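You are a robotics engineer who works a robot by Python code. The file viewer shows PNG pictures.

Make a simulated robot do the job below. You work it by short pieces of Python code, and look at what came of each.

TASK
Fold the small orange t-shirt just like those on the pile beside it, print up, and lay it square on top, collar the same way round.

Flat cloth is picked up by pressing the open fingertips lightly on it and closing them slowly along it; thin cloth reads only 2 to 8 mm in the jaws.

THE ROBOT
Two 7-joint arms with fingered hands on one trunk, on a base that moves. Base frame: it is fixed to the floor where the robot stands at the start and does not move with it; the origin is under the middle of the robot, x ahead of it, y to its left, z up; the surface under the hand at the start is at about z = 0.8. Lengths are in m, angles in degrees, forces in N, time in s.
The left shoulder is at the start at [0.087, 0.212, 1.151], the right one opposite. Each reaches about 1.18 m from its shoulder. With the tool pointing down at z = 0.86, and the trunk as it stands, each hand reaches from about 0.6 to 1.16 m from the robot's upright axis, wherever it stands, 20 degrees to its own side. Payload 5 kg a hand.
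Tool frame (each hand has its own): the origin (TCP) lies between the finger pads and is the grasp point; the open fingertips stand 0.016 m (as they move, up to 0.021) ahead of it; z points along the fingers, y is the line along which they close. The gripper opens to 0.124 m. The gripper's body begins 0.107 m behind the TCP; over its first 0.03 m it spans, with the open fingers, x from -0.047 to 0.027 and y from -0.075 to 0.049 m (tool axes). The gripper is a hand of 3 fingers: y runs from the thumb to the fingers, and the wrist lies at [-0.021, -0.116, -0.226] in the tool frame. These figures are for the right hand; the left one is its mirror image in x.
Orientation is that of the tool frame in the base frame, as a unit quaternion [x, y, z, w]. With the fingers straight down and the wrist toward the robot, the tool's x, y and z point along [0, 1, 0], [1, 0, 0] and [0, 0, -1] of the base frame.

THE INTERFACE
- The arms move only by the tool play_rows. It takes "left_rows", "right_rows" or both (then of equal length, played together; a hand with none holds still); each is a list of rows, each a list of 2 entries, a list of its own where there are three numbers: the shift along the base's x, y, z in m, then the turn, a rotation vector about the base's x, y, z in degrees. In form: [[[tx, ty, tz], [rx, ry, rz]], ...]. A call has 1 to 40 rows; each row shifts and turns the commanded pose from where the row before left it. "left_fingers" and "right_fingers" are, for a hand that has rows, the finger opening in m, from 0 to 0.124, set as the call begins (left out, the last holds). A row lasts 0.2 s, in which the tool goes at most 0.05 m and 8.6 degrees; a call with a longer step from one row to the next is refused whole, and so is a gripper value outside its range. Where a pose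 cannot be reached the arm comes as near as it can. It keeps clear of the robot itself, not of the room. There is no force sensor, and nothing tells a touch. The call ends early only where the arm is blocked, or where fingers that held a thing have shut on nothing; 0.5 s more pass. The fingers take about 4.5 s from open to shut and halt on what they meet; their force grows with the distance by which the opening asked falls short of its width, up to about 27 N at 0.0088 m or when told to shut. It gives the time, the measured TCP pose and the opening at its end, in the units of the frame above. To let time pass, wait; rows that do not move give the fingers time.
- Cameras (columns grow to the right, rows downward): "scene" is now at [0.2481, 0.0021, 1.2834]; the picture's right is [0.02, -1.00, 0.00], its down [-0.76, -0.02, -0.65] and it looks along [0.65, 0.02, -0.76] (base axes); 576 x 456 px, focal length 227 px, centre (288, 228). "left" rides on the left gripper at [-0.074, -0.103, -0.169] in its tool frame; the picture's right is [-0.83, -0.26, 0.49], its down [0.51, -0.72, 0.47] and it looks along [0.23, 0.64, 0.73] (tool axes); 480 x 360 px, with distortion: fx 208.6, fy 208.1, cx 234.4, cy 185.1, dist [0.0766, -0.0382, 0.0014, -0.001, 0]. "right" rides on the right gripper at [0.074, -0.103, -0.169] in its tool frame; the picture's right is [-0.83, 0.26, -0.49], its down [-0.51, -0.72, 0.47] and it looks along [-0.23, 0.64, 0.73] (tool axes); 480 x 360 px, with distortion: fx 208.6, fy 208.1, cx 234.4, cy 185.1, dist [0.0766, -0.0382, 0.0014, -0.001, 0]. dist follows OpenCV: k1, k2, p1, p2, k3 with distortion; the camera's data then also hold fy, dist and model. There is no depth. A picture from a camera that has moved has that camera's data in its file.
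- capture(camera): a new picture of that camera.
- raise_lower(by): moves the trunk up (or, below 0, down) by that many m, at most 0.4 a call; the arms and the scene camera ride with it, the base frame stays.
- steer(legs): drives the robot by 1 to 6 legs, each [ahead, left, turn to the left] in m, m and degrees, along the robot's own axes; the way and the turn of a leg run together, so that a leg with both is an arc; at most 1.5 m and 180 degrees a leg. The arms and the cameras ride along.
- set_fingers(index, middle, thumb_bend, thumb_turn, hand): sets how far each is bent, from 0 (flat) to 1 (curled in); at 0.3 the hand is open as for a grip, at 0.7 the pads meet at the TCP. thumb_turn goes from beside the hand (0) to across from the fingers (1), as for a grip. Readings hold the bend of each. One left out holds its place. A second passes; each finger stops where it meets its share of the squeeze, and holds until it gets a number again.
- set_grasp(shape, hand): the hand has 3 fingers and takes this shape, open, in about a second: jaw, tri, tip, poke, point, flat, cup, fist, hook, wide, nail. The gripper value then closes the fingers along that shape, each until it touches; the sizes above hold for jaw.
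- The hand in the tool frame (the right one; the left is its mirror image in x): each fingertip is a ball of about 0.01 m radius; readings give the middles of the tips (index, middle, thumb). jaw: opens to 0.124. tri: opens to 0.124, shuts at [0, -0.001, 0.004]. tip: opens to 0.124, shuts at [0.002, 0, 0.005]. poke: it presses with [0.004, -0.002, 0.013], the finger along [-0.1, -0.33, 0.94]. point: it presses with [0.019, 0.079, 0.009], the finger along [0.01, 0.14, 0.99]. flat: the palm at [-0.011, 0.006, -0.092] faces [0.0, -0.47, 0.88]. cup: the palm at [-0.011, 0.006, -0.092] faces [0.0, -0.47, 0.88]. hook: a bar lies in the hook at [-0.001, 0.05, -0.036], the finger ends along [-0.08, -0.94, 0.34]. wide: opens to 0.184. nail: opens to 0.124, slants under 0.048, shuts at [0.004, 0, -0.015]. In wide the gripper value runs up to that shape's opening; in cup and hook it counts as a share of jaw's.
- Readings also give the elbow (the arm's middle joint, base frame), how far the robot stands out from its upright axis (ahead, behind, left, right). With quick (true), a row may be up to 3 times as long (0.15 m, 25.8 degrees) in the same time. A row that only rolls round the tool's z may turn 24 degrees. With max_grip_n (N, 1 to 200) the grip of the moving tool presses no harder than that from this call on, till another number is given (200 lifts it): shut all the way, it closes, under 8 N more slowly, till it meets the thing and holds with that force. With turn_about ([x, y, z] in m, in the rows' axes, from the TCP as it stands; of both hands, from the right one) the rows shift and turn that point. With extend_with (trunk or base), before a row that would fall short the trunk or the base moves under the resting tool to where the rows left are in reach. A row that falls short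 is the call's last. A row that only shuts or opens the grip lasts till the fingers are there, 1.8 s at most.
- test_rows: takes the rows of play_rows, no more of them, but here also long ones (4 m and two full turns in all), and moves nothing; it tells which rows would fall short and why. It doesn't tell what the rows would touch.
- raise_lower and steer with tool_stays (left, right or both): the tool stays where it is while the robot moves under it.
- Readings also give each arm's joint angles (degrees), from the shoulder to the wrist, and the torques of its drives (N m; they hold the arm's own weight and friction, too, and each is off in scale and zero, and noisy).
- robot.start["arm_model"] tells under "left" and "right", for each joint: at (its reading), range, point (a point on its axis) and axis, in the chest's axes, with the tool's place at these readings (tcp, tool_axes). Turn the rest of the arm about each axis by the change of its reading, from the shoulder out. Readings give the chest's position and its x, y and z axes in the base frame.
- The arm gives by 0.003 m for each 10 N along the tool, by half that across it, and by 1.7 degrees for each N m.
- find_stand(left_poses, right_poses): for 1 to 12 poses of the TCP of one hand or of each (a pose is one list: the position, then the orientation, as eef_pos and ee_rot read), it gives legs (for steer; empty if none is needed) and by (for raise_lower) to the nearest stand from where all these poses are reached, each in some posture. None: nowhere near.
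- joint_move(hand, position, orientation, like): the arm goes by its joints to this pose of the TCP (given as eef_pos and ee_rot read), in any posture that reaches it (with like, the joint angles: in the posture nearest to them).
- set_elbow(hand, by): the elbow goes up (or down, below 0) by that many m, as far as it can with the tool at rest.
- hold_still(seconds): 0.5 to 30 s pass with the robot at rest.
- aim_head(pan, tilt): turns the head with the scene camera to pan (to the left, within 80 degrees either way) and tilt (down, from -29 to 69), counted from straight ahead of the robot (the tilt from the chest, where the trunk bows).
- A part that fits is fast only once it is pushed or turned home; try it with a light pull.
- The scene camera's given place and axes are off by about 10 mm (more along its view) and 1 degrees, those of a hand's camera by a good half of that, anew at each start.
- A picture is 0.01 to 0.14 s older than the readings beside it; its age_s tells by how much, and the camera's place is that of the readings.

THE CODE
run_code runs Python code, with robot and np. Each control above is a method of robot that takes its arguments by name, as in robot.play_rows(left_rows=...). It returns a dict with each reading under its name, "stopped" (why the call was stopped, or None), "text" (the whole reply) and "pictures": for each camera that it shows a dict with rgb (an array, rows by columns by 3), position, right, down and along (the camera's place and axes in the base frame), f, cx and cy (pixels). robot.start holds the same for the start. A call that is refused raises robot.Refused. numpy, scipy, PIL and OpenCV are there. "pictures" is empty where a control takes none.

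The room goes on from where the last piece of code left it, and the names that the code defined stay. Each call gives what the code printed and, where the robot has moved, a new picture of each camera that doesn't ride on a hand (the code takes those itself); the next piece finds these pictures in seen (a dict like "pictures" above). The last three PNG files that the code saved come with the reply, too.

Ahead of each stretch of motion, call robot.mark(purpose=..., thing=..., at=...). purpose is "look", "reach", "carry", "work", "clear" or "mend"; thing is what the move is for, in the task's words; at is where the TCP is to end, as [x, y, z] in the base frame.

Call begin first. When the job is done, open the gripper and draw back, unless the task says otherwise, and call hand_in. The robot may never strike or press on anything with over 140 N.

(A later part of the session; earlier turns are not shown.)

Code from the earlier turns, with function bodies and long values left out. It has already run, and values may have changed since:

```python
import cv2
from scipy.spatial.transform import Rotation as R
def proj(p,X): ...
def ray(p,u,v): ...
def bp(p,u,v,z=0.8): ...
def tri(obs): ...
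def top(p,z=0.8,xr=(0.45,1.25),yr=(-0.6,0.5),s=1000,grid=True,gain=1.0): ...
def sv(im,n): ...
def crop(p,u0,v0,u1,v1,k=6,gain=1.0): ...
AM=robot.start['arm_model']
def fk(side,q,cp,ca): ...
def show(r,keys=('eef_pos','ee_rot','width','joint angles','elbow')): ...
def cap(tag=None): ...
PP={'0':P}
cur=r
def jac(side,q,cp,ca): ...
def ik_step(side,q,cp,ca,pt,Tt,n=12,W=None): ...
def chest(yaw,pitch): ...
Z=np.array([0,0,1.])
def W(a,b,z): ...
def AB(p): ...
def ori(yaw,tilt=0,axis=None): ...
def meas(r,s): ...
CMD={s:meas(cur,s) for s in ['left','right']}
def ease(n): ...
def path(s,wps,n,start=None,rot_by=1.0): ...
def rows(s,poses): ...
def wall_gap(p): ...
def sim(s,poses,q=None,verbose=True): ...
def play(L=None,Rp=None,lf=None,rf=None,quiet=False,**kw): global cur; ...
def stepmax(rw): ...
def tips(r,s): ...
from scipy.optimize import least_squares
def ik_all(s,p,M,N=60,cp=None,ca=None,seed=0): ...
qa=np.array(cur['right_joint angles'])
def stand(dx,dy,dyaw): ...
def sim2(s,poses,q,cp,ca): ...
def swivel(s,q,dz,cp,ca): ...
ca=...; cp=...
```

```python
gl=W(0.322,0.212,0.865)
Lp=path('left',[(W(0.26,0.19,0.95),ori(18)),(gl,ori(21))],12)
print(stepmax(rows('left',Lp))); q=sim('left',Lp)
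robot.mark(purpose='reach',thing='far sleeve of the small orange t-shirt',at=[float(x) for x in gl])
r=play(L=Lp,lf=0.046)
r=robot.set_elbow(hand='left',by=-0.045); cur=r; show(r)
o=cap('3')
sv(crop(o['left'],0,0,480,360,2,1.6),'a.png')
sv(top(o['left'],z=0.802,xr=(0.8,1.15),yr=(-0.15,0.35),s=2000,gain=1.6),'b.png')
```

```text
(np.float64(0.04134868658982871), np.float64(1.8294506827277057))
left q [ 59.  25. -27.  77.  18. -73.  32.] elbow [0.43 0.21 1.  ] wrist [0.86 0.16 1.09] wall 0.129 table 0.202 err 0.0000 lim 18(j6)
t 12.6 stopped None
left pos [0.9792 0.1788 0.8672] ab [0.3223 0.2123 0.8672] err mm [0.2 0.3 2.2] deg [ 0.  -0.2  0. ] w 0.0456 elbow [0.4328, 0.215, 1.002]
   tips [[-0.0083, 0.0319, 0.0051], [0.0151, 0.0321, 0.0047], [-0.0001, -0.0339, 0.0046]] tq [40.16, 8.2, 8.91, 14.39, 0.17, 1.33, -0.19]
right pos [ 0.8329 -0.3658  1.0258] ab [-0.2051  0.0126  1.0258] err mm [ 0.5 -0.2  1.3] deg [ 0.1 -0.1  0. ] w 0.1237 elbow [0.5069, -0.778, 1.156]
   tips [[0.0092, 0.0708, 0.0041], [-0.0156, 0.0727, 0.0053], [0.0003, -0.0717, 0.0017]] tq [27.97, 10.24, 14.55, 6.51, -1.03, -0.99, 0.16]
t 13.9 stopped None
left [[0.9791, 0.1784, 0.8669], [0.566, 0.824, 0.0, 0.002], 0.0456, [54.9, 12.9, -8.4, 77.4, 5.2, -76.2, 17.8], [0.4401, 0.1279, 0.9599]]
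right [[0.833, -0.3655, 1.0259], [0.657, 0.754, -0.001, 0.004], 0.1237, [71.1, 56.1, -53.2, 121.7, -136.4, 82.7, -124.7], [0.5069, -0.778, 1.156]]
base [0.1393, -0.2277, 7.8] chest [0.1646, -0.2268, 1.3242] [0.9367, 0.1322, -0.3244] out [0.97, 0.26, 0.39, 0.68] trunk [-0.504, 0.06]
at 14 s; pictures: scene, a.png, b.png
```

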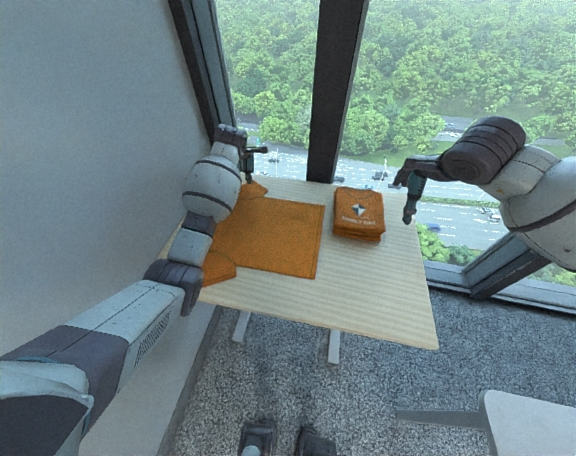

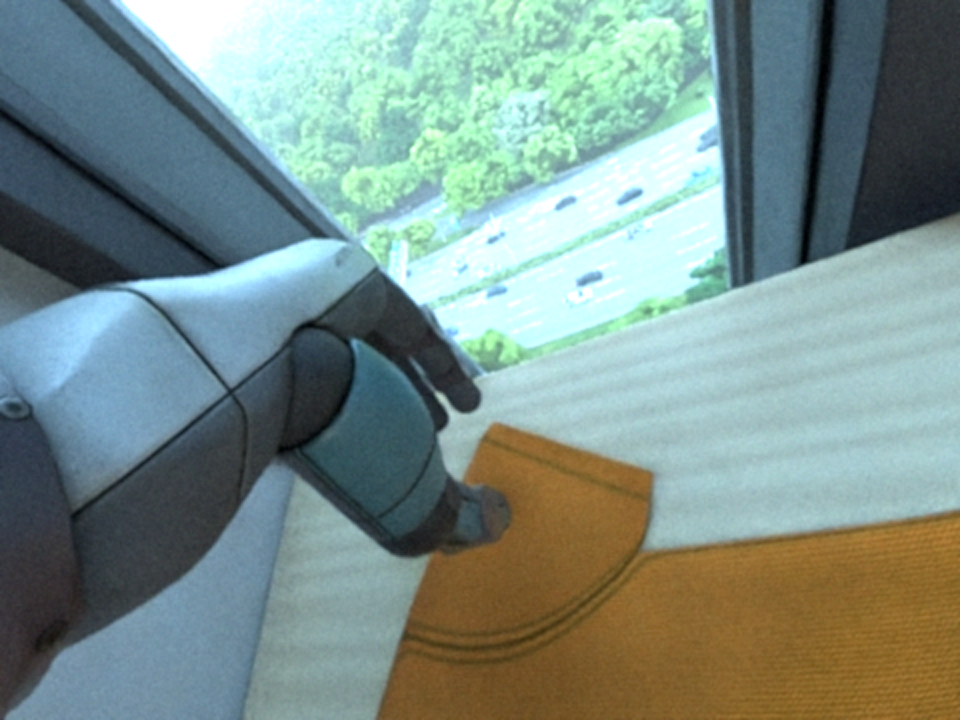

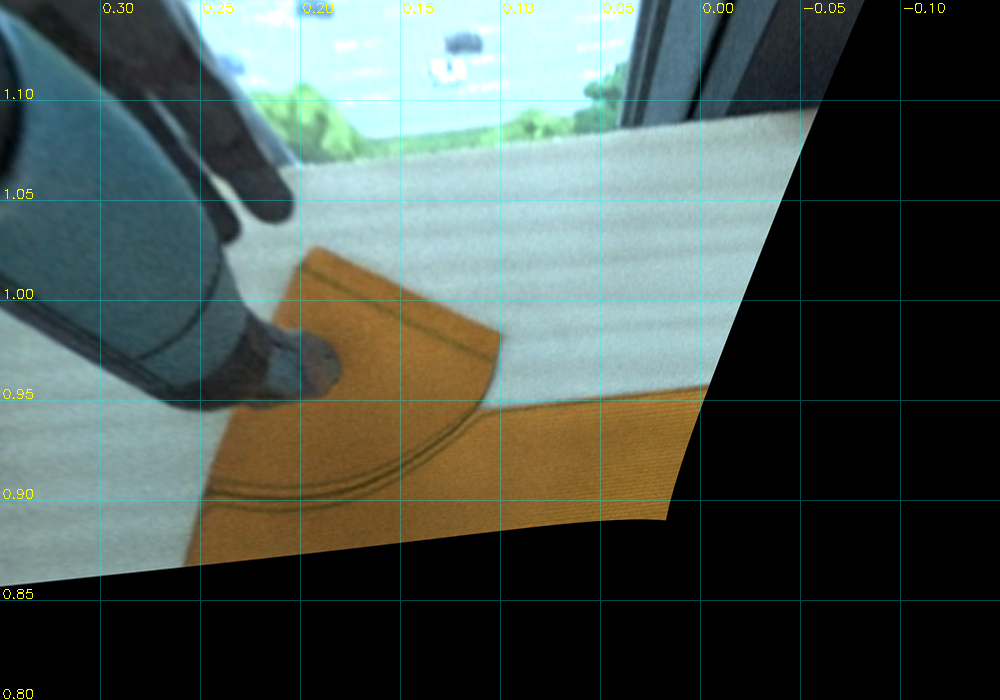

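```python
print(tri([(PP['3']['left'],246.3,211.3),(PP['2']['left'],166.5,263.3)]))
print(tri([(PP['3']['left'],326.5,236),(PP['0']['left'],229,211.5),(PP['0']['right'],99,77)]))
cp=np.array(cur['chest position']); ca=cur['chest axes']
tgt=W(-0.03,0.05,1.0); Mt=ori(65)
qb,el,e1,e2=ik_step('right',[86,39,-71,95,80,-59,-11],cp,ca,tgt,Mt,n=40); print(np.round(qb),el,e1)
robot.mark(purpose='reach',thing='far hem corner of the small orange t-shirt',at=[float(x) for x in tgt])
try:
    r=robot.joint_move(hand='right',position=[float(x) for x in tgt],orientation=[float(x) for x in R.from_matrix(Mt).as_quat()],like=[float(x) for x in qb]); cur=r; show(r)
    CMD['right']=(tgt,Mt)
except robot.Refused as e: print('refused',e)
```

```text
(array([1.02175713, 0.19014472, 0.80530639]), [array([0.5, 2. ]), array([-0.4, -1.1])])
(array([0.97912198, 0.1004503 , 0.8026372 ]), [array([-1.4,  3.4]), array([-1.2, -0.9]), array([1.7, 1.4])])
[ 86.  43. -71. 103.  75. -59.  -1.] [ 0.60098831 -0.68318223  1.18550424] 1.3877787807814457e-16
t 20.3 stopped None
left [[0.9793, 0.1782, 0.8671], [0.566, 0.824, 0.001, 0.002], 0.0456, [55.0, 12.9, -8.4, 77.5, 5.2, -76.3, 17.8], [0.4412, 0.1289, 0.9601]]
right [[0.8527, -0.1884, 0.9998], [0.216, 0.976, 0.002, -0.001], 0.1239, [86.4, 43.0, -70.9, 102.8, 75.3, -59.4, -1.0], [0.601, -0.6839, 1.184]]
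base [0.1393, -0.2277, 7.8] chest [0.1651, -0.2268, 1.3232] [0.936, 0.1322, -0.3261] out [0.97, 0.26, 0.39, 0.6] trunk [-0.504, 0.06]
at 20 s; pictures: scene
```

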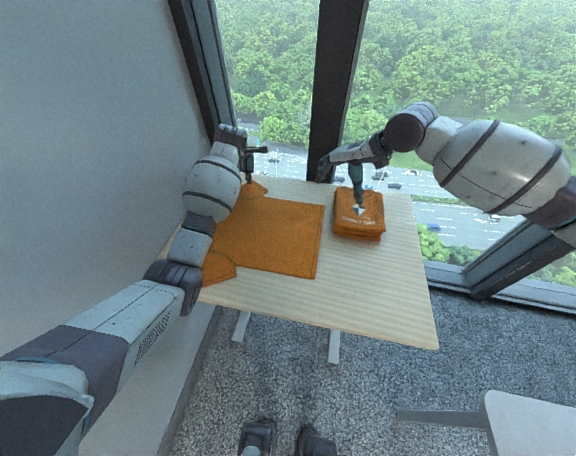

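```python
o=cap('4')
gr=W(0.045,0.146,0.86)
Rp=path('right',[(W(0.04,0.135,0.93),ori(88)),(gr,ori(94))],12)
print(stepmax(rows('right',Rp))); q=sim('right',Rp)
robot.mark(purpose='reach',thing='far hem corner of the small orange t-shirt',at=[float(x) for x in gr])
r=play(Rp=Rp,rf=0.044)
o=cap('5')
sv(crop(o['right'],0,0,480,360,2,1.4),'a.png')
sv(top(o['right'],z=0.802,xr=(0.75,1.1),yr=(-0.25,0.25),s=2000,gain=1.4),'b.png')
sv(top(PP['4']['right'],z=0.802,gain=1.4),'c.png')
```

```text
(np.float64(0.024745572634759763), np.float64(4.399080154992426))
right q [ 83.  21. -71.  64.  94. -63. -55.] elbow [ 0.65 -0.52  1.13] wrist [ 0.97 -0.22  1.09] wall 0.616 table 0.285 err 0.0000 lim 42(j4)
t 23.2 stopped None
left pos [0.9795 0.1783 0.8672] ab [0.3218 0.2125 0.8672] err mm [ 0.5 -0.2  2.2] deg [-0.  -0.3  0. ] w 0.0456 elbow [0.44, 0.1291, 0.961]
   tips [[-0.0083, 0.0319, 0.0051], [0.0151, 0.0321, 0.0047], [-0.0001, -0.0339, 0.0046]] tq [40.37, 5.07, 3.27, 15.41, 0.47, 1.23, -0.23]
right pos [ 0.9404 -0.1033  0.86  ] ab [0.0455 0.1456 0.86  ] err mm [-0.4  0.4  0. ] deg [ 0.2  0.2 -0.1] w 0.0408 elbow [0.6442, -0.515, 1.1231]
   tips [[0.0085, 0.0315, 0.0058], [-0.0142, 0.0308, 0.0049], [0.0003, -0.0333, 0.0042]] tq [44.11, 0.38, 12.82, 8.99, 1.05, 0.68, 0.14]
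at 23 s; pictures: scene, a.png, b.png, c.png
```

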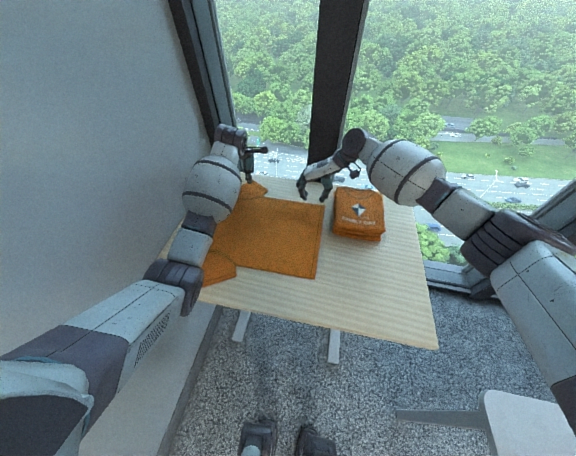

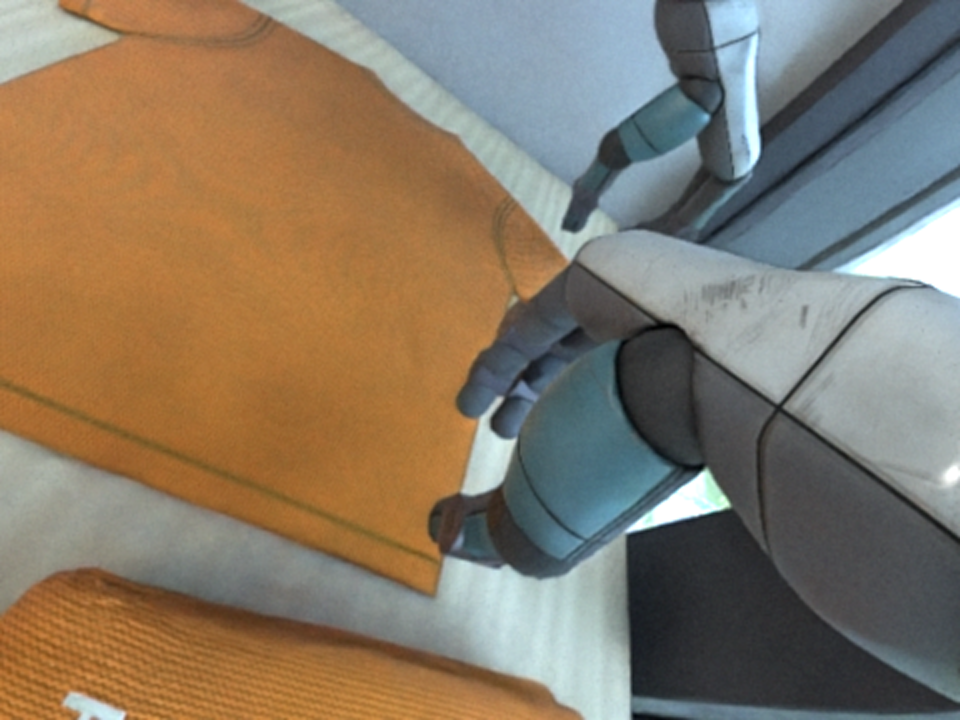

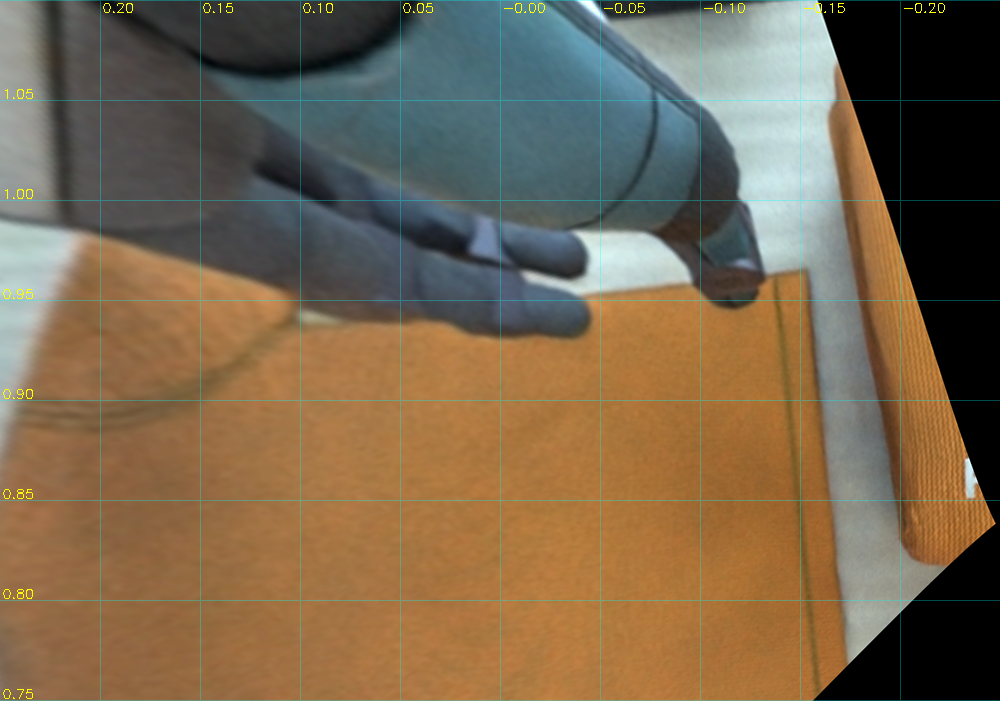

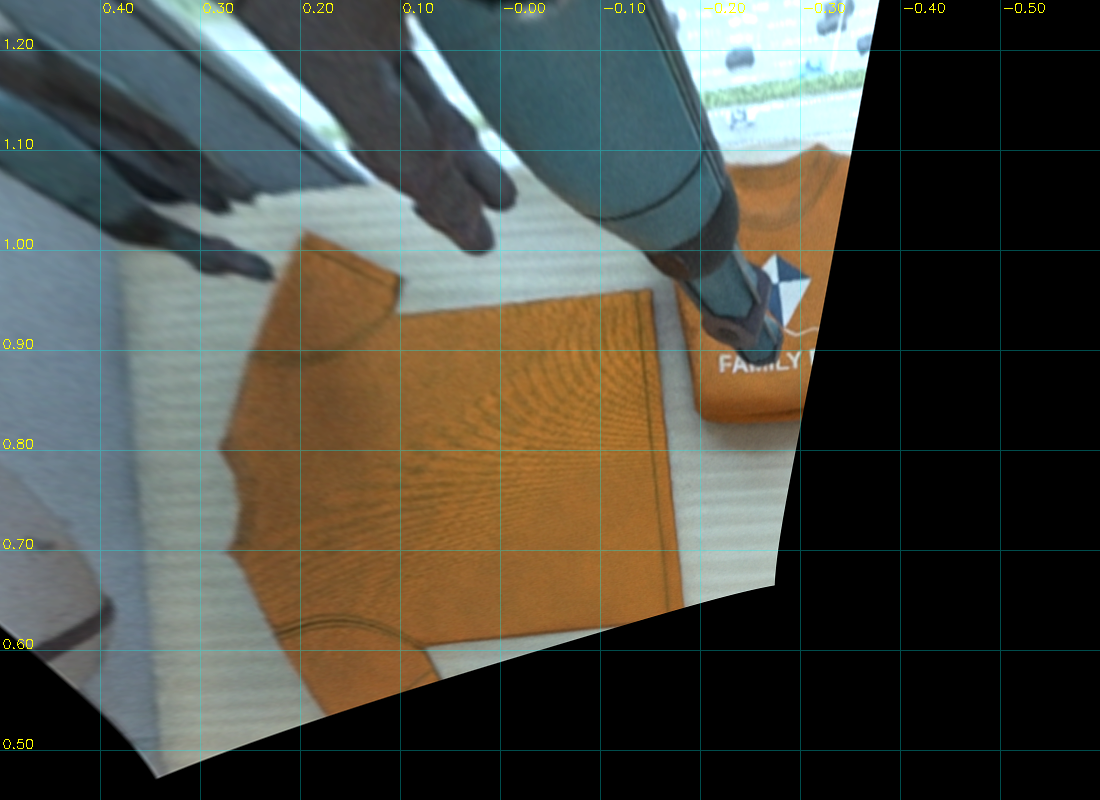

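```python
from scipy.ndimage import map_coordinates, gaussian_filter
def corr(p,x):
    C=np.stack([p['right'],p['down'],p['along']],1); U,_,Vt=np.linalg.svd(C); C=U@Vt
    C2=C@R.from_rotvec(x[:3]).as_matrix(); o=dict(p); o['position']=p['position']+C@x[3:]; o['right'],o['down'],o['along']=C2[:,0],C2[:,1],C2[:,2]; return o
def orang(p):
    im=gaussian_filter(p['rgb'].astype(float),(0.6,0.6,0)); return (im[...,0]-im[...,2])/(im.sum(-1)+10), im.mean(-1)
V0=np.array([[0.636,-0.181],[0.964,-0.150],[0.942,0.108],[0.982,0.102],[1.023,0.194],[0.902,0.248],[0.803,0.279],[0.698,0.272],[0.612,0.224],[0.508,0.148],[0.568,0.064],[0.603,0.078]])
edges=[(0,1),(1,2),(3,4),(4,5),(5,6),(7,8),(8,9),(9,10),(11,0)]
views=[('0','scene'),('0','left'),('0','right'),('1','scene'),('2','scene'),('2','left'),('2','right'),('3','left'),('4','right'),('5','right'),('5','scene')]
OR={v:orang(PP[v[0]][v[1]]) for v in views}
ci={'scene':0,'left':1,'right':2}
def unpack(x): return x[:18].reshape(3,6),x[18:42].reshape(12,2),x[42]
x=np.r_[np.zeros(18),V0.ravel(),0.801]
for it,rad in enumerate([7,5,4]):
    cx,V,zz=unpack(x); obs=[]
    for v in views:
        p=corr(PP[v[0]][v[1]],cx[ci[v[1]]]); og,br=OR[v]; H,Wd=og.shape
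        for e,(i,j) in enumerate(edges):
            n=int(np.linalg.norm(V[i]-V[j])/0.012)
            for t in np.linspace(0.12,0.88,n):
                X=np.r_[V[i]+(V[j]-V[i])*t,zz]; d=np.r_[V[j]-V[i],0]; d/=np.linalg.norm(d); no=np.array([d[1],-d[0],0])
                uv=proj(p,X); tv=proj(p,X+0.002*d)-uv
                if not(8<uv[0]<Wd-8 and 8<uv[1]<H-8) or np.linalg.norm(tv)<1e-6: continue
                tv/=np.linalg.norm(tv); nv=np.array([tv[1],-tv[0]])
                if (proj(p,X+0.002*no)-uv)@nv<0: nv=-nv
                s=np.arange(-rad-1,rad+1.01,0.25); pts=uv+s[:,None]*nv-0.5
                g=map_coordinates(og,[pts[:,1],pts[:,0]],order=1); b=map_coordinates(br,[pts[:,1],pts[:,0]],order=1)
                gi,go=g[:4].mean(),g[-4:].mean()
                if gi<0.25 or go>0.1 or b[-4:].mean()<b[:4].mean()*1.05: continue
                k=np.argmax(g<(gi+go)/2); obs.append((v,e,pts[k]+0.5))
    rays={}
    for v in views:
        ob=[(e,u) for vv,e,u in obs if vv==v]
        if not ob: continue
        p=PP[v[0]][v[1]]; C=np.stack([p['right'],p['down'],p['along']],1)
        rays[v]=(np.array([e for e,u in ob]),np.array([np.linalg.solve(C,ray(p,*u)) for e,u in ob]))
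    E=np.array(edges)
    def res(x,split=False):
        cx,V,zz=unpack(x); out=[]
        for v,(es,dc) in rays.items():
            p=corr(PP[v[0]][v[1]],cx[ci[v[1]]]); d=dc@np.stack([p['right'],p['down'],p['along']],0)
            X=p['position']+d*((zz-p['position'][2])/d[:,2])[:,None]
            a=V[E[es,0]];b=V[E[es,1]]; t=b-a; t/=np.linalg.norm(t,axis=1)[:,None]
            out.append(((X[:,0]-a[:,0])*t[:,1]-(X[:,1]-a[:,1])*t[:,0])/0.003/np.sqrt(max(len(es),10)/10))
        if split: return out
        sg=np.array([[0.012]*3+[0.007]*3,[0.007]*3+[0.004]*3,[0.007]*3+[0.004]*3])
        return np.concatenate(out+[(cx/sg).ravel(),((V-V0)/0.02).ravel(),[(zz-0.801)/0.006]])
    x=least_squares(res,x,loss='soft_l1').x
cx,V,zz=unpack(x); CX=cx.copy()
print(np.round(np.c_[np.degrees(cx[:,:3]),cx[:,3:]*1000],2),zz)
for v,o_ in zip(rays,res(x,True)): print(v,len(o_),np.round(np.std(o_)*3*np.sqrt(max(len(o_),10)/10),1),end='; ')
print(); 
for v in V: print(np.round(v,4),AB(np.r_[v,0])[:2])
VS=V.copy()
```

```text
[[ 0.39  0.48  0.15  4.45  0.12 -7.07]
 [ 0.62 -0.05  0.03 -1.05  2.37 -4.25]
 [-0.04  0.41 -0.33  0.18  0.07  3.45]] 0.7982007311142267
('0', 'scene') 99 0.9; ('0', 'left') 55 0.7; ('0', 'right') 75 0.8; ('1', 'scene') 76 0.7; ('2', 'scene') 80 0.7; ('2', 'left') 40 0.7; ('2', 'right') 37 0.2; ('3', 'left') 26 1.0; ('4', 'right') 103 0.9; ('5', 'right') 29 0.3; ('5', 'scene') 89 1.7; 
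[ 0.6381 -0.1848] [-0.0056 -0.1633]
[ 0.9684 -0.1498] [-0.0036  0.1689]
[0.9415 0.1079] [0.2556 0.1677]
[0.9839 0.1011] [0.2446 0.2092]
[1.0303 0.2   ] [0.3384 0.2653]
[0.9087 0.2504] [0.4005 0.1492]
[0.8027 0.2779] [0.4385 0.0465]
[0.7015 0.2645] [ 0.4351 -0.0555]
[0.6112 0.2198] [ 0.3997 -0.1499]
[0.5046 0.1443] [ 0.3351 -0.2634]
[0.568 0.064] [ 0.2489 -0.2083]
[0.6098 0.0787] [ 0.2594 -0.1653]
at 23 s; pictures: none, as the robot has not moved
```

```python
O=np.array([0.8033,-0.1673,0.0]); ang=np.radians(6.0)
A=np.array([-np.sin(ang),np.cos(ang),0]); B=np.array([np.cos(ang),np.sin(ang),0])
def C_(tag,c): return corr(PP[tag][c],CX[ci[c]])
def topab(p,z,ar=(-0.25,0.5),br=(-0.3,0.3),s=1500,gain=1.0,st=0.05,lines=()):
    bs=br[1]-(np.arange(int((br[1]-br[0])*s))+0.5)/s; as_=ar[1]-(np.arange(int((ar[1]-ar[0])*s))+0.5)/s
    X=O+as_[None,:,None]*A+bs[:,None,None]*B+z*Z
    uv=(proj(p,X)-0.5).astype(np.float32)
    im=np.clip(cv2.remap(p['rgb'],uv[...,0],uv[...,1],cv2.INTER_CUBIC)*float(gain),0,255).astype(np.uint8); o=im.copy()
    for b in np.arange(np.ceil(br[0]/st-1e-6)*st,br[1],st):
        r=int(round((br[1]-b)*s)); cv2.line(o,(0,r),(o.shape[1],r),(0,255,255),1)
        for m in (im,o): cv2.putText(m,f'{b:.2f}',(2,r-2),0,0.42,(255,255,0),1)
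    for a in np.arange(np.ceil(ar[0]/st-1e-6)*st,ar[1],st):
        c=int(round((ar[1]-a)*s)); cv2.line(o,(c,0),(c,o.shape[0]),(0,255,255),1)
        for m in (im,o): cv2.putText(m,f'{a:.2f}',(c+2,12),0,0.42,(255,255,0),1)
    im=cv2.addWeighted(im,0.75,o,0.25,0)
    for (a0,b0,a1,b1) in lines:
        cv2.line(im,(int((ar[1]-a0)*s),int((br[1]-b0)*s)),(int((ar[1]-a1)*s),int((br[1]-b1)*s)),(255,0,255),1)
    return im
for z in [0.845,0.855]:
    ims=[topab(C_(t,c),z,ar=(-0.24,0.02),br=(-0.02,0.28),s=1500,gain=g) for t,c,g in [('1','scene',1.1),('2','left',1.7),('2','right',1.4),('0','left',1.7)]]
    sv(np.hstack(ims),f'p{int(z*1000)}.png')
```

```text
at 23 s; pictures: p845.png, p855.png
```

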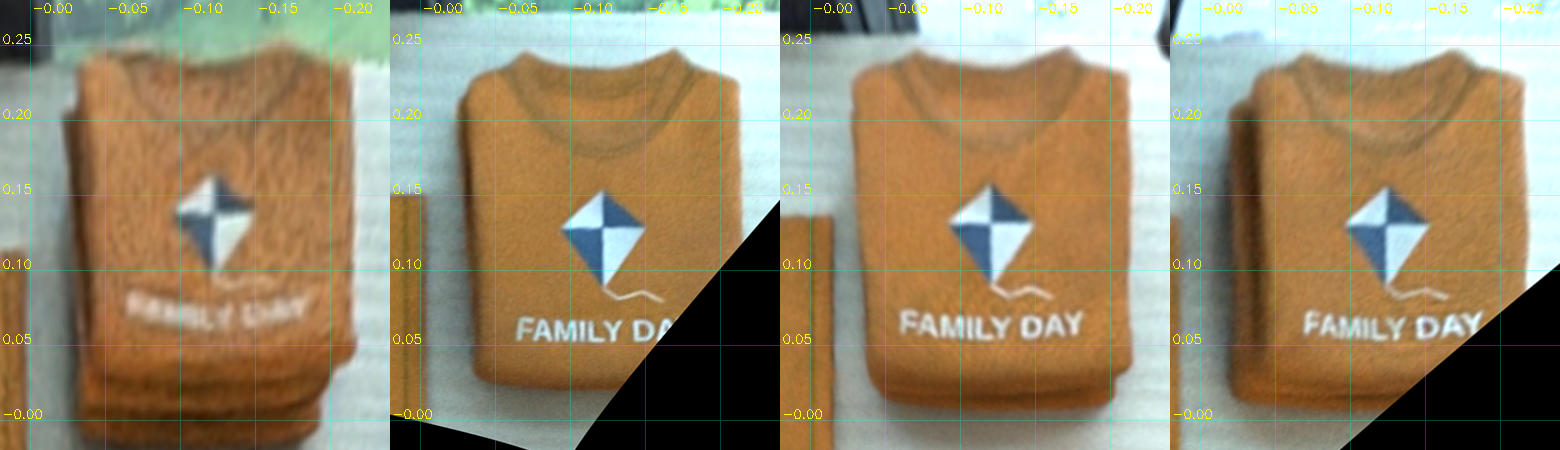

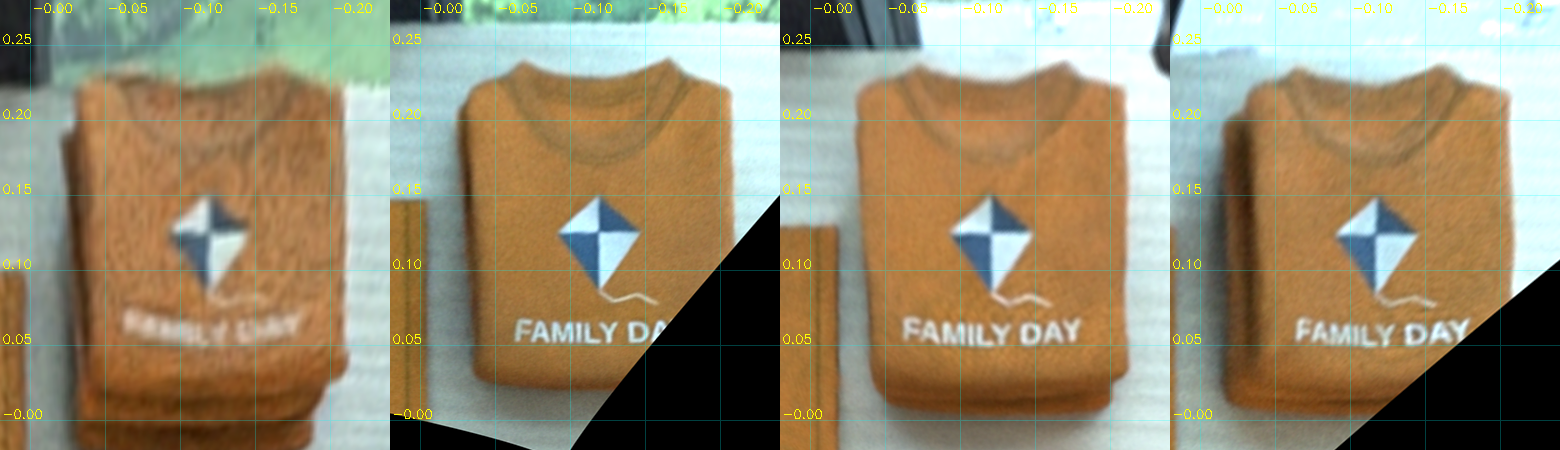

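```python
for s in ['left','right']: CMD[s]=meas(cur,s)
gl=W(0.3286,0.215,0.817); gr=W(0.045,0.148,0.817)
robot.mark(purpose='reach',thing='far sleeve and far hem corner of the small orange t-shirt',at=[float(x) for x in gl])
r=play(L=path('left',[(gl,ori(21))],6),Rp=path('right',[(gr,ori(96))],6))
print(tips(r,'left'),tips(r,'right'),r['left_bend'],r['right_bend'])
o=cap('6')
sv(np.hstack([crop(o['left'],160,140,340,320,4,1.6),crop(o['right'],160,140,340,320,4,1.4)]),'a.png')
```

```text
t 24.8 stopped None
left pos [0.9824 0.1821 0.8181] ab [0.3288 0.2146 0.8181] err mm [-0.4  0.1  1.1] deg [ 0.1 -0.3  0. ] w 0.0456 elbow [0.4329, 0.1241, 0.954]
   tips [[-0.0083, 0.0319, 0.0051], [0.0151, 0.0321, 0.0047], [-0.0001, -0.0339, 0.0046]] tq [37.44, 5.77, 3.69, 14.72, 0.56, 0.57, -0.09]
right pos [ 0.946  -0.1068  0.818 ] ab [0.0453 0.1482 0.818 ] err mm [0.2 0.3 1. ] deg [-0.1 -0.5 -0. ] w 0.041 elbow [0.6399, -0.4981, 1.1089]
   tips [[0.0085, 0.0315, 0.0058], [-0.0142, 0.0308, 0.0049], [0.0003, -0.0333, 0.0042]] tq [43.72, 0.36, 10.95, 9.1, 0.86, 0.45, 0.15]
[[1.01518158 0.18580565 0.81318613]
 [1.00696878 0.20771838 0.81356308]
 [0.95082003 0.16984616 0.81331157]] [[ 0.93432302 -0.07636201  0.81205721]
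 [ 0.95696501 -0.07469988  0.8131378 ]
 [ 0.94919258 -0.13995777  0.81387811]] [0.55, 0.55, 0.55, 1.0] [0.56, 0.56, 0.57, 1.0]
at 25 s; pictures: scene, a.png
```

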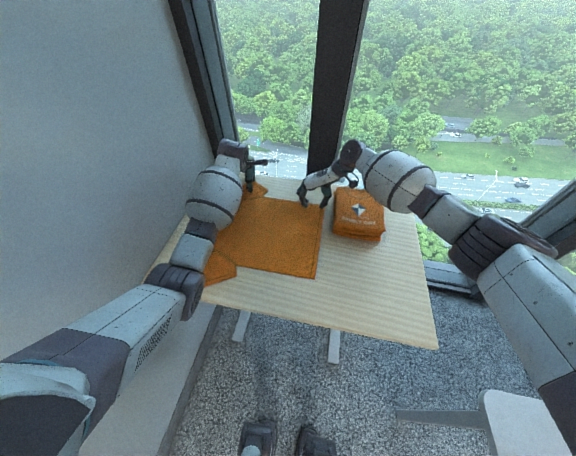

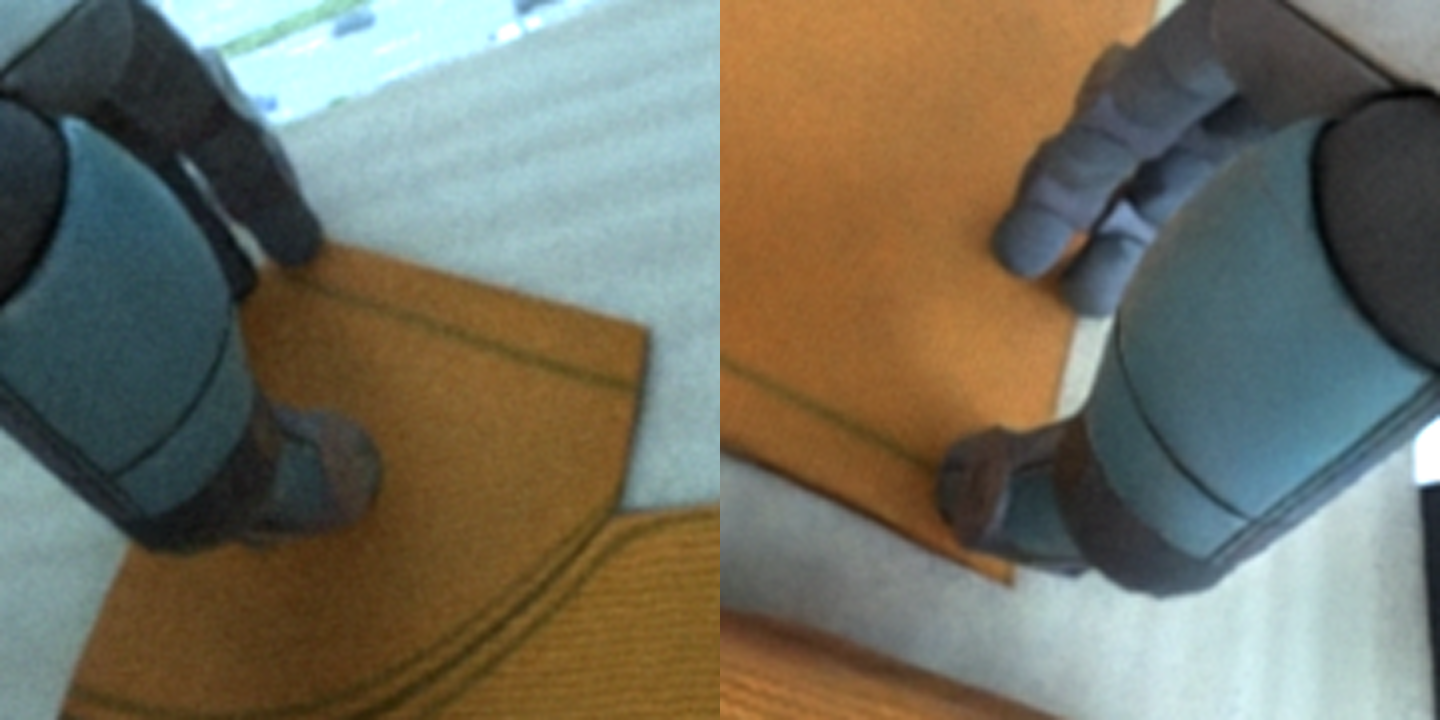

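```python
def shift(s,d,n=1,start=None):
    p,M=CMD[s] if start is None else start
    return [(p+np.array(d)*(i+1)/n,M) for i in range(n)]
r=play(L=shift('left',[0,0,-0.003]),Rp=shift('right',[0,0,-0.003]))
```

```text
t 25.5 stopped None
left pos [0.9824 0.1822 0.8178] ab [0.3289 0.2147 0.8178] err mm [-0.4  0.2  3.8] deg [ 0.2 -0.1  0. ] w 0.0462 elbow [0.4351, 0.1241, 0.9541]
   tips [[-0.0083, 0.0319, 0.0051], [0.0151, 0.0321, 0.0047], [-0.0002, -0.0332, 0.0028]] tq [33.84, 4.14, 1.39, 11.46, 0.62, 0.24, -0.03]
right pos [ 0.9455 -0.1068  0.8166] ab [0.0453 0.1477 0.8166] err mm [-0.3  0.3  2.6] deg [ 0.  -0.5 -0.2] w 0.0464 elbow [0.6399, -0.4981, 1.1079]
   tips [[0.007, 0.0325, 0.004], [-0.0142, 0.0308, 0.0049], [0.0004, -0.0325, 0.0036]] tq [41.57, 0.91, 9.75, 8.2, 0.39, 0.28, 0.06]
at 26 s; pictures: scene
```

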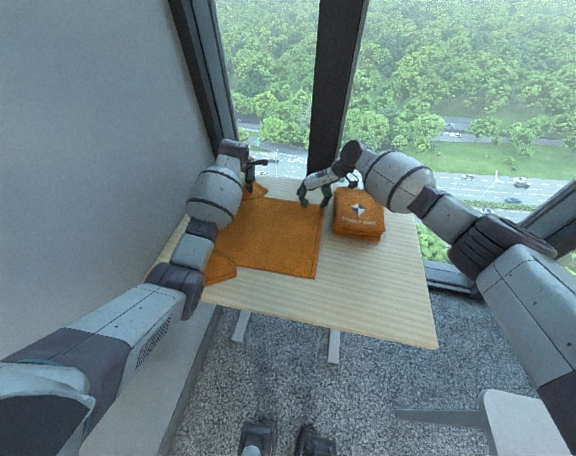

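```python
robot.mark(purpose='work',thing='pinch the far sleeve and hem corner of the small orange t-shirt',at=[float(x) for x in CMD['left'][0]])
dl=-0.018*CMD['left'][1][:,1]+0.0005*Z; dr=0.018*CMD['right'][1][:,1]-0.0005*Z
L=shift('left',dl,8); Rp=shift('right',dr,8)
r=play(L=L+[L[-1]]*2,Rp=Rp+[Rp[-1]]*2,lf=0.0,rf=0.0)
o=cap('7')
sv(np.hstack([crop(o['left'],140,120,360,340,4,1.6),crop(o['right'],120,120,340,340,4,1.4)]),'a.png')
sv(crop(o['right'],0,0,480,360,2,1.4),'b.png')
```

```text
t 28.2 stopped None
left pos [0.9661 0.1755 0.8183] ab [0.3239 0.1977 0.8183] err mm [ 0.1 -0.   3.8] deg [0.3 0.1 0.1] w 0.0 elbow [0.421, 0.1229, 0.9439]
   tips [[-0.0092, 0.0045, 0.0051], [0.0152, 0.0022, 0.0054], [0.0, -0.0128, 0.0048]] tq [33.94, 4.07, 2.41, 11.77, 0.48, 0.04, -0.36]
right pos [ 0.9442 -0.0896  0.8163] ab [0.0625 0.1482 0.8163] err mm [ 0.3 -0.4  2.8] deg [ 0.  -0.5 -0. ] w 0.0035 elbow [0.6411, -0.484, 1.1083]
   tips [[0.0088, 0.0129, 0.0056], [-0.0158, 0.003, 0.0018], [0.001, -0.0033, 0.0003]] tq [39.94, -0.98, 9.18, 8.26, 0.62, 0.22, 0.06]
at 28 s; pictures: scene, a.png, b.png
```

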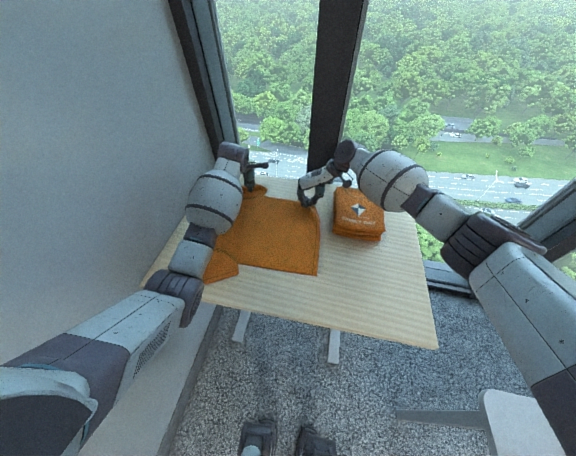

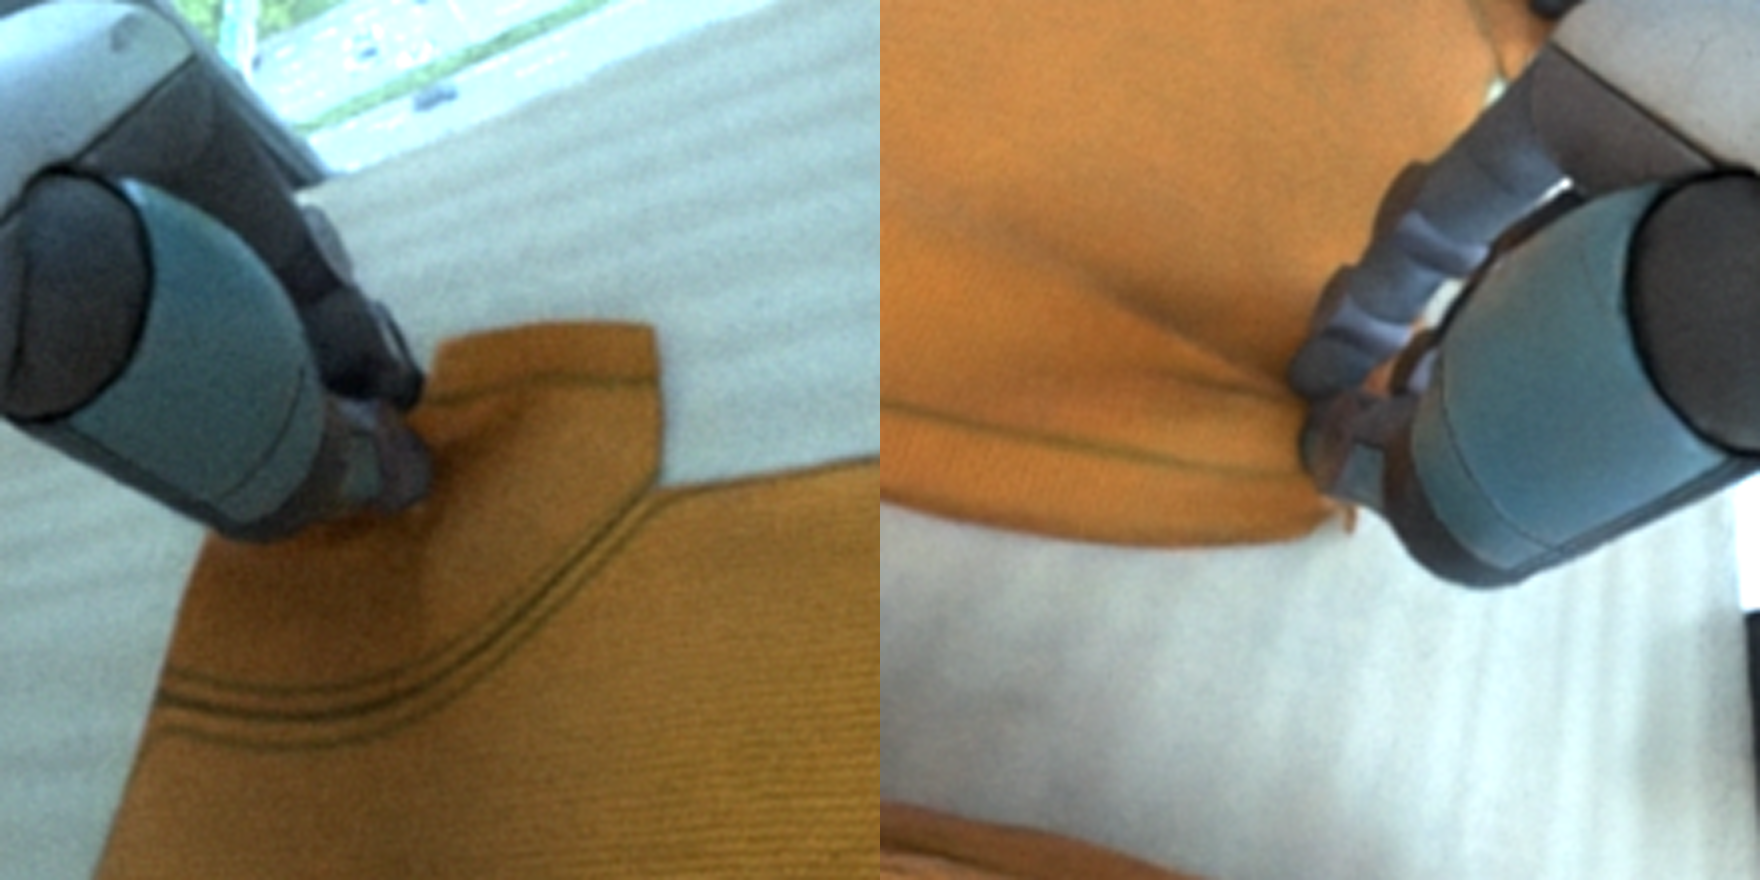

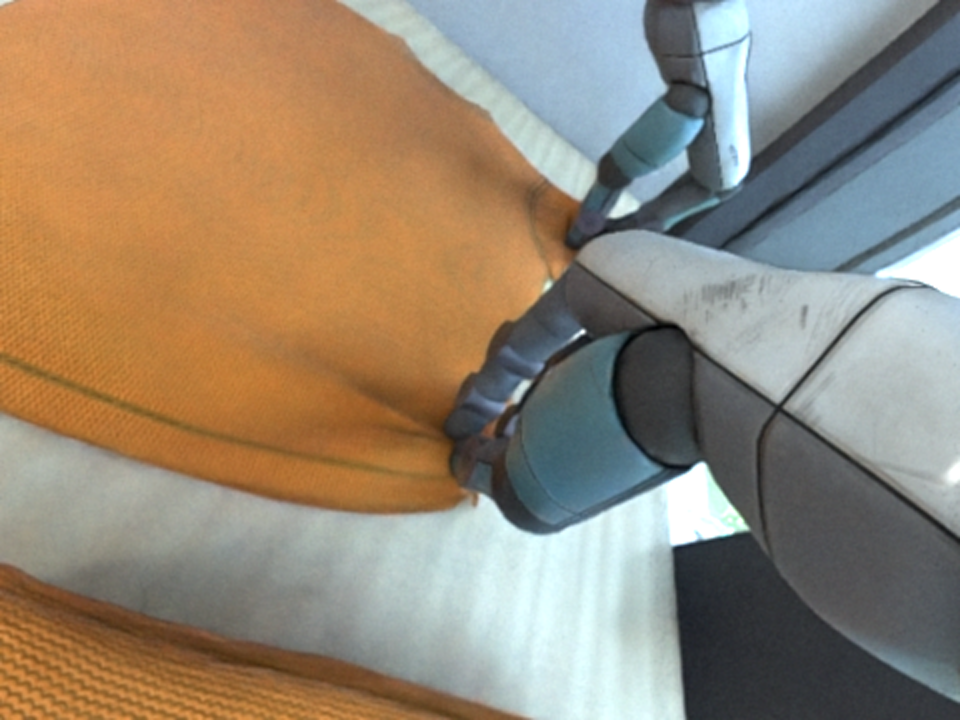

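```python
def outline(): return [(AB(np.r_[VS[i],0])[0],AB(np.r_[VS[i],0])[1],AB(np.r_[VS[(i+1)%12],0])[0],AB(np.r_[VS[(i+1)%12],0])[1]) for i in range(12)]
sv(topab(C_('7','scene'),0.80,lines=outline()),'c.png')
gl=W(0.324,0.182,0.862); gr=W(0.058,0.138,0.848)
robot.mark(purpose='work',thing='fold the far side of the small orange t-shirt in',at=[float(x) for x in W(0.324,-0.01,0.83)])
r=play(L=path('left',[(gl,ori(21,-7))],5),Rp=path('right',[(gr,ori(96,-9))],5))
o=cap('8')
sv(crop(o['left'],0,0,480,360,2,1.6),'a.png')
sv(crop(o['right'],0,0,480,360,2,1.4),'b.png')
```

```text
t 30.1 stopped None
left pos [0.9502 0.1743 0.8627] ab [0.3244 0.1818 0.8627] err mm [-0.2  0.4  0.7] deg [0.1 0.1 0.2] w 0.0 elbow [0.3911, 0.1289, 0.926]
   tips [[-0.0097, 0.006, 0.0052], [0.0148, 0.0021, 0.0048], [-0.0003, -0.012, 0.0045]] tq [37.28, 5.88, 4.56, 15.79, 0.41, 1.55, -0.16]
right pos [ 0.9358 -0.0957  0.8483] ab [0.0574 0.1393 0.8483] err mm [ 1.3 -0.5  0.3] deg [-0.1 -0.2 -0. ] w 0.0024 elbow [0.6361, -0.538, 1.1161]
   tips [[0.007, 0.0124, 0.0042], [-0.0153, 0.0023, 0.0015], [0.0005, -0.0017, 0.0005]] tq [42.09, 0.26, 13.97, 8.73, 0.95, 0.76, 0.12]
at 30 s; pictures: scene, c.png, a.png, b.png
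```

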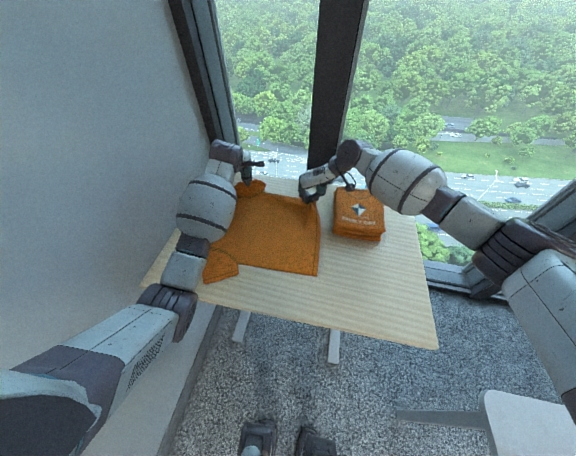

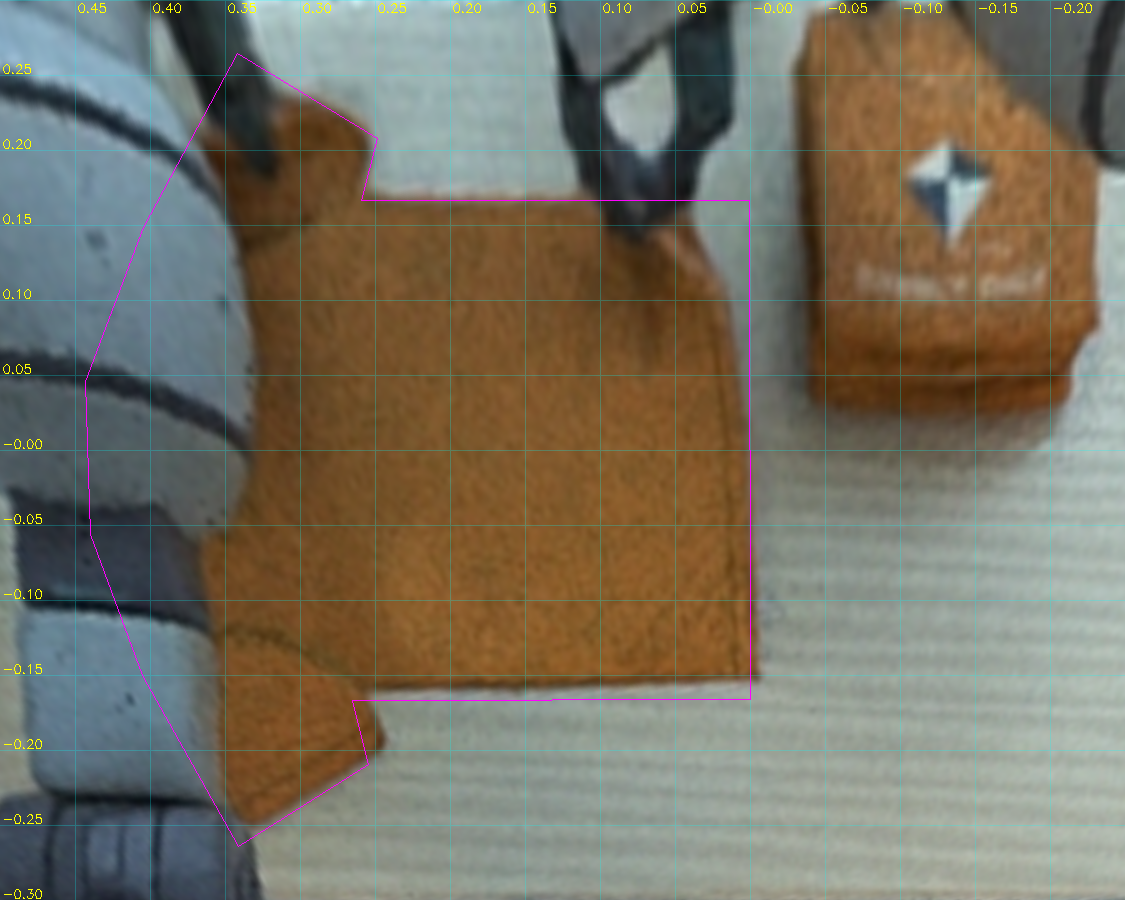

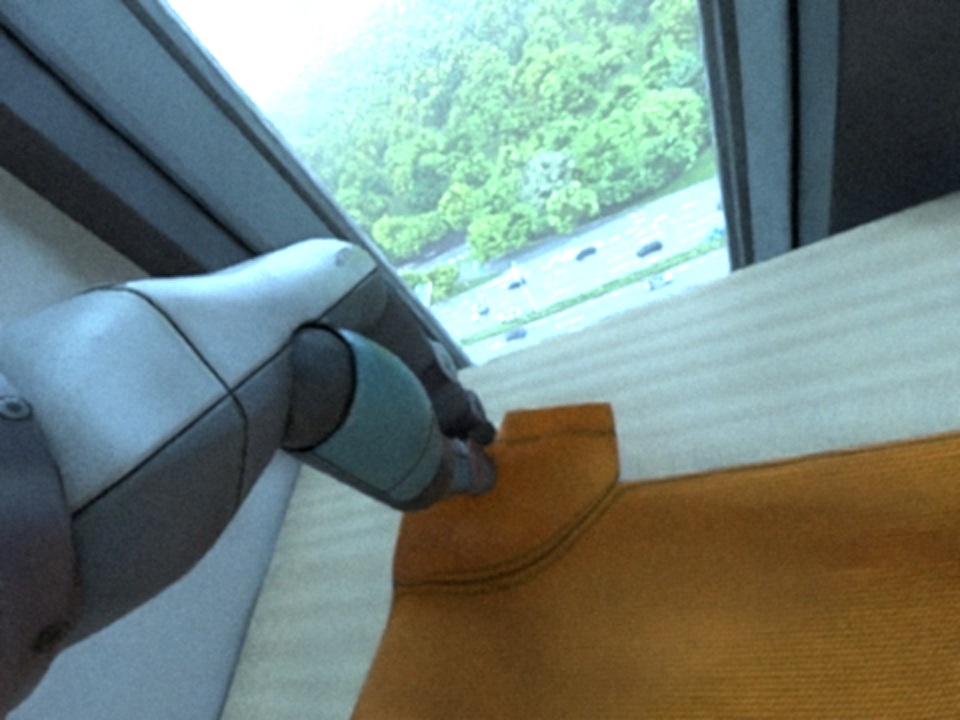

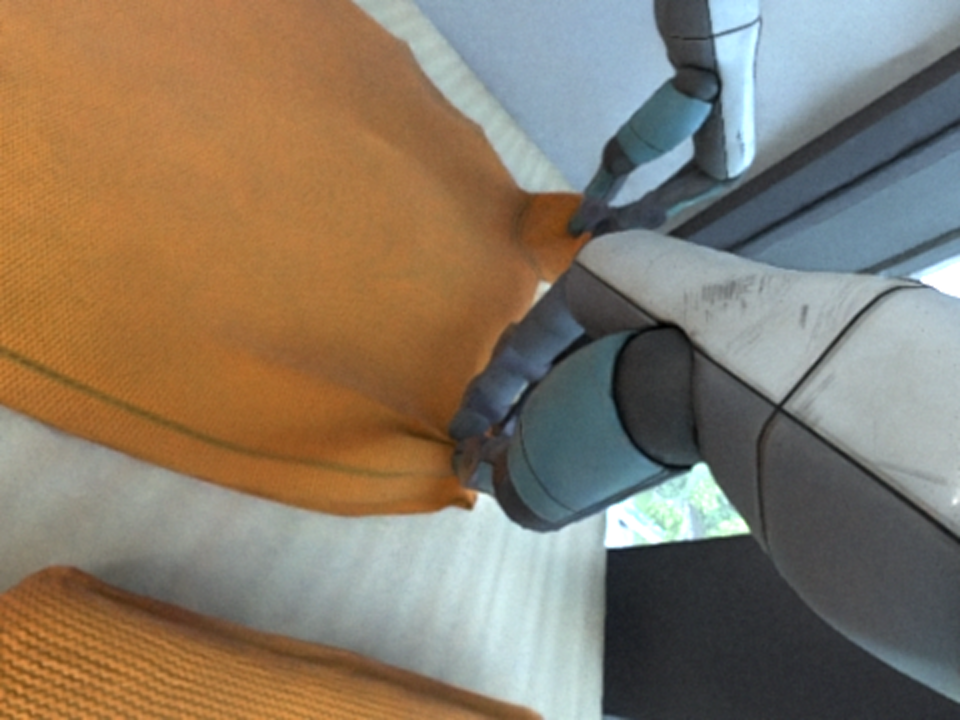

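```python
Lp=path('left',[(W(0.326,0.14,0.893),ori(19,-14)),(W(0.328,0.075,0.90),ori(15,-22))],8)
Rp=path('right',[(W(0.056,0.115,0.863),ori(96,-20)),(W(0.054,0.078,0.866),ori(96,-31))],8)
sim('left',Lp);sim('right',Rp)
r=play(L=Lp,Rp=Rp)
o=cap('9')
sv(crop(o['left'],0,0,480,360,2,1.6),'a.png')
sv(crop(o['right'],0,0,480,360,2,1.4),'b.png')
sv(topab(C_('9','scene'),0.80,lines=outline()),'c.png')
```

```text
left q [ 29.  19.  -3. 111.   8. -62.  18.] elbow [0.25 0.15 0.88] wrist [0.65 0.15 1.07] wall 0.173 table 0.117 err 0.0000 lim 33(j4)
right q [ 76.  35. -76.  98.  56. -42. -35.] elbow [ 0.6  -0.63  1.1 ] wrist [ 0.79 -0.23  1.07] wall 0.607 table 0.270 err 0.0000 lim 46(j4)
t 32.4 stopped None
left pos [0.8434 0.1669 0.9005] ab [0.3282 0.0748 0.9005] err mm [-0.2  0.2  0.5] deg [-0.1  0.2  0.1] w 0.0 elbow [0.2499, 0.1511, 0.877]
   tips [[-0.0097, 0.006, 0.0052], [0.0148, 0.0021, 0.0048], [-0.0003, -0.012, 0.0045]] tq [26.25, 9.45, 5.13, 16.35, 0.24, 2.0, -0.05]
right pos [ 0.8759 -0.1059  0.8654] ab [0.0535 0.0786 0.8654] err mm [ 0.7 -0.5 -0.6] deg [-0.2 -0.1  0. ] w 0.0024 elbow [0.5939, -0.6269, 1.0991]
   tips [[0.007, 0.0124, 0.0042], [-0.0153, 0.0023, 0.0015], [0.0005, -0.0017, 0.0005]] tq [36.46, 2.39, 15.38, 9.25, 0.13, 1.43, 0.16]
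at 33 s; pictures: scene, a.png, b.png, c.png
```

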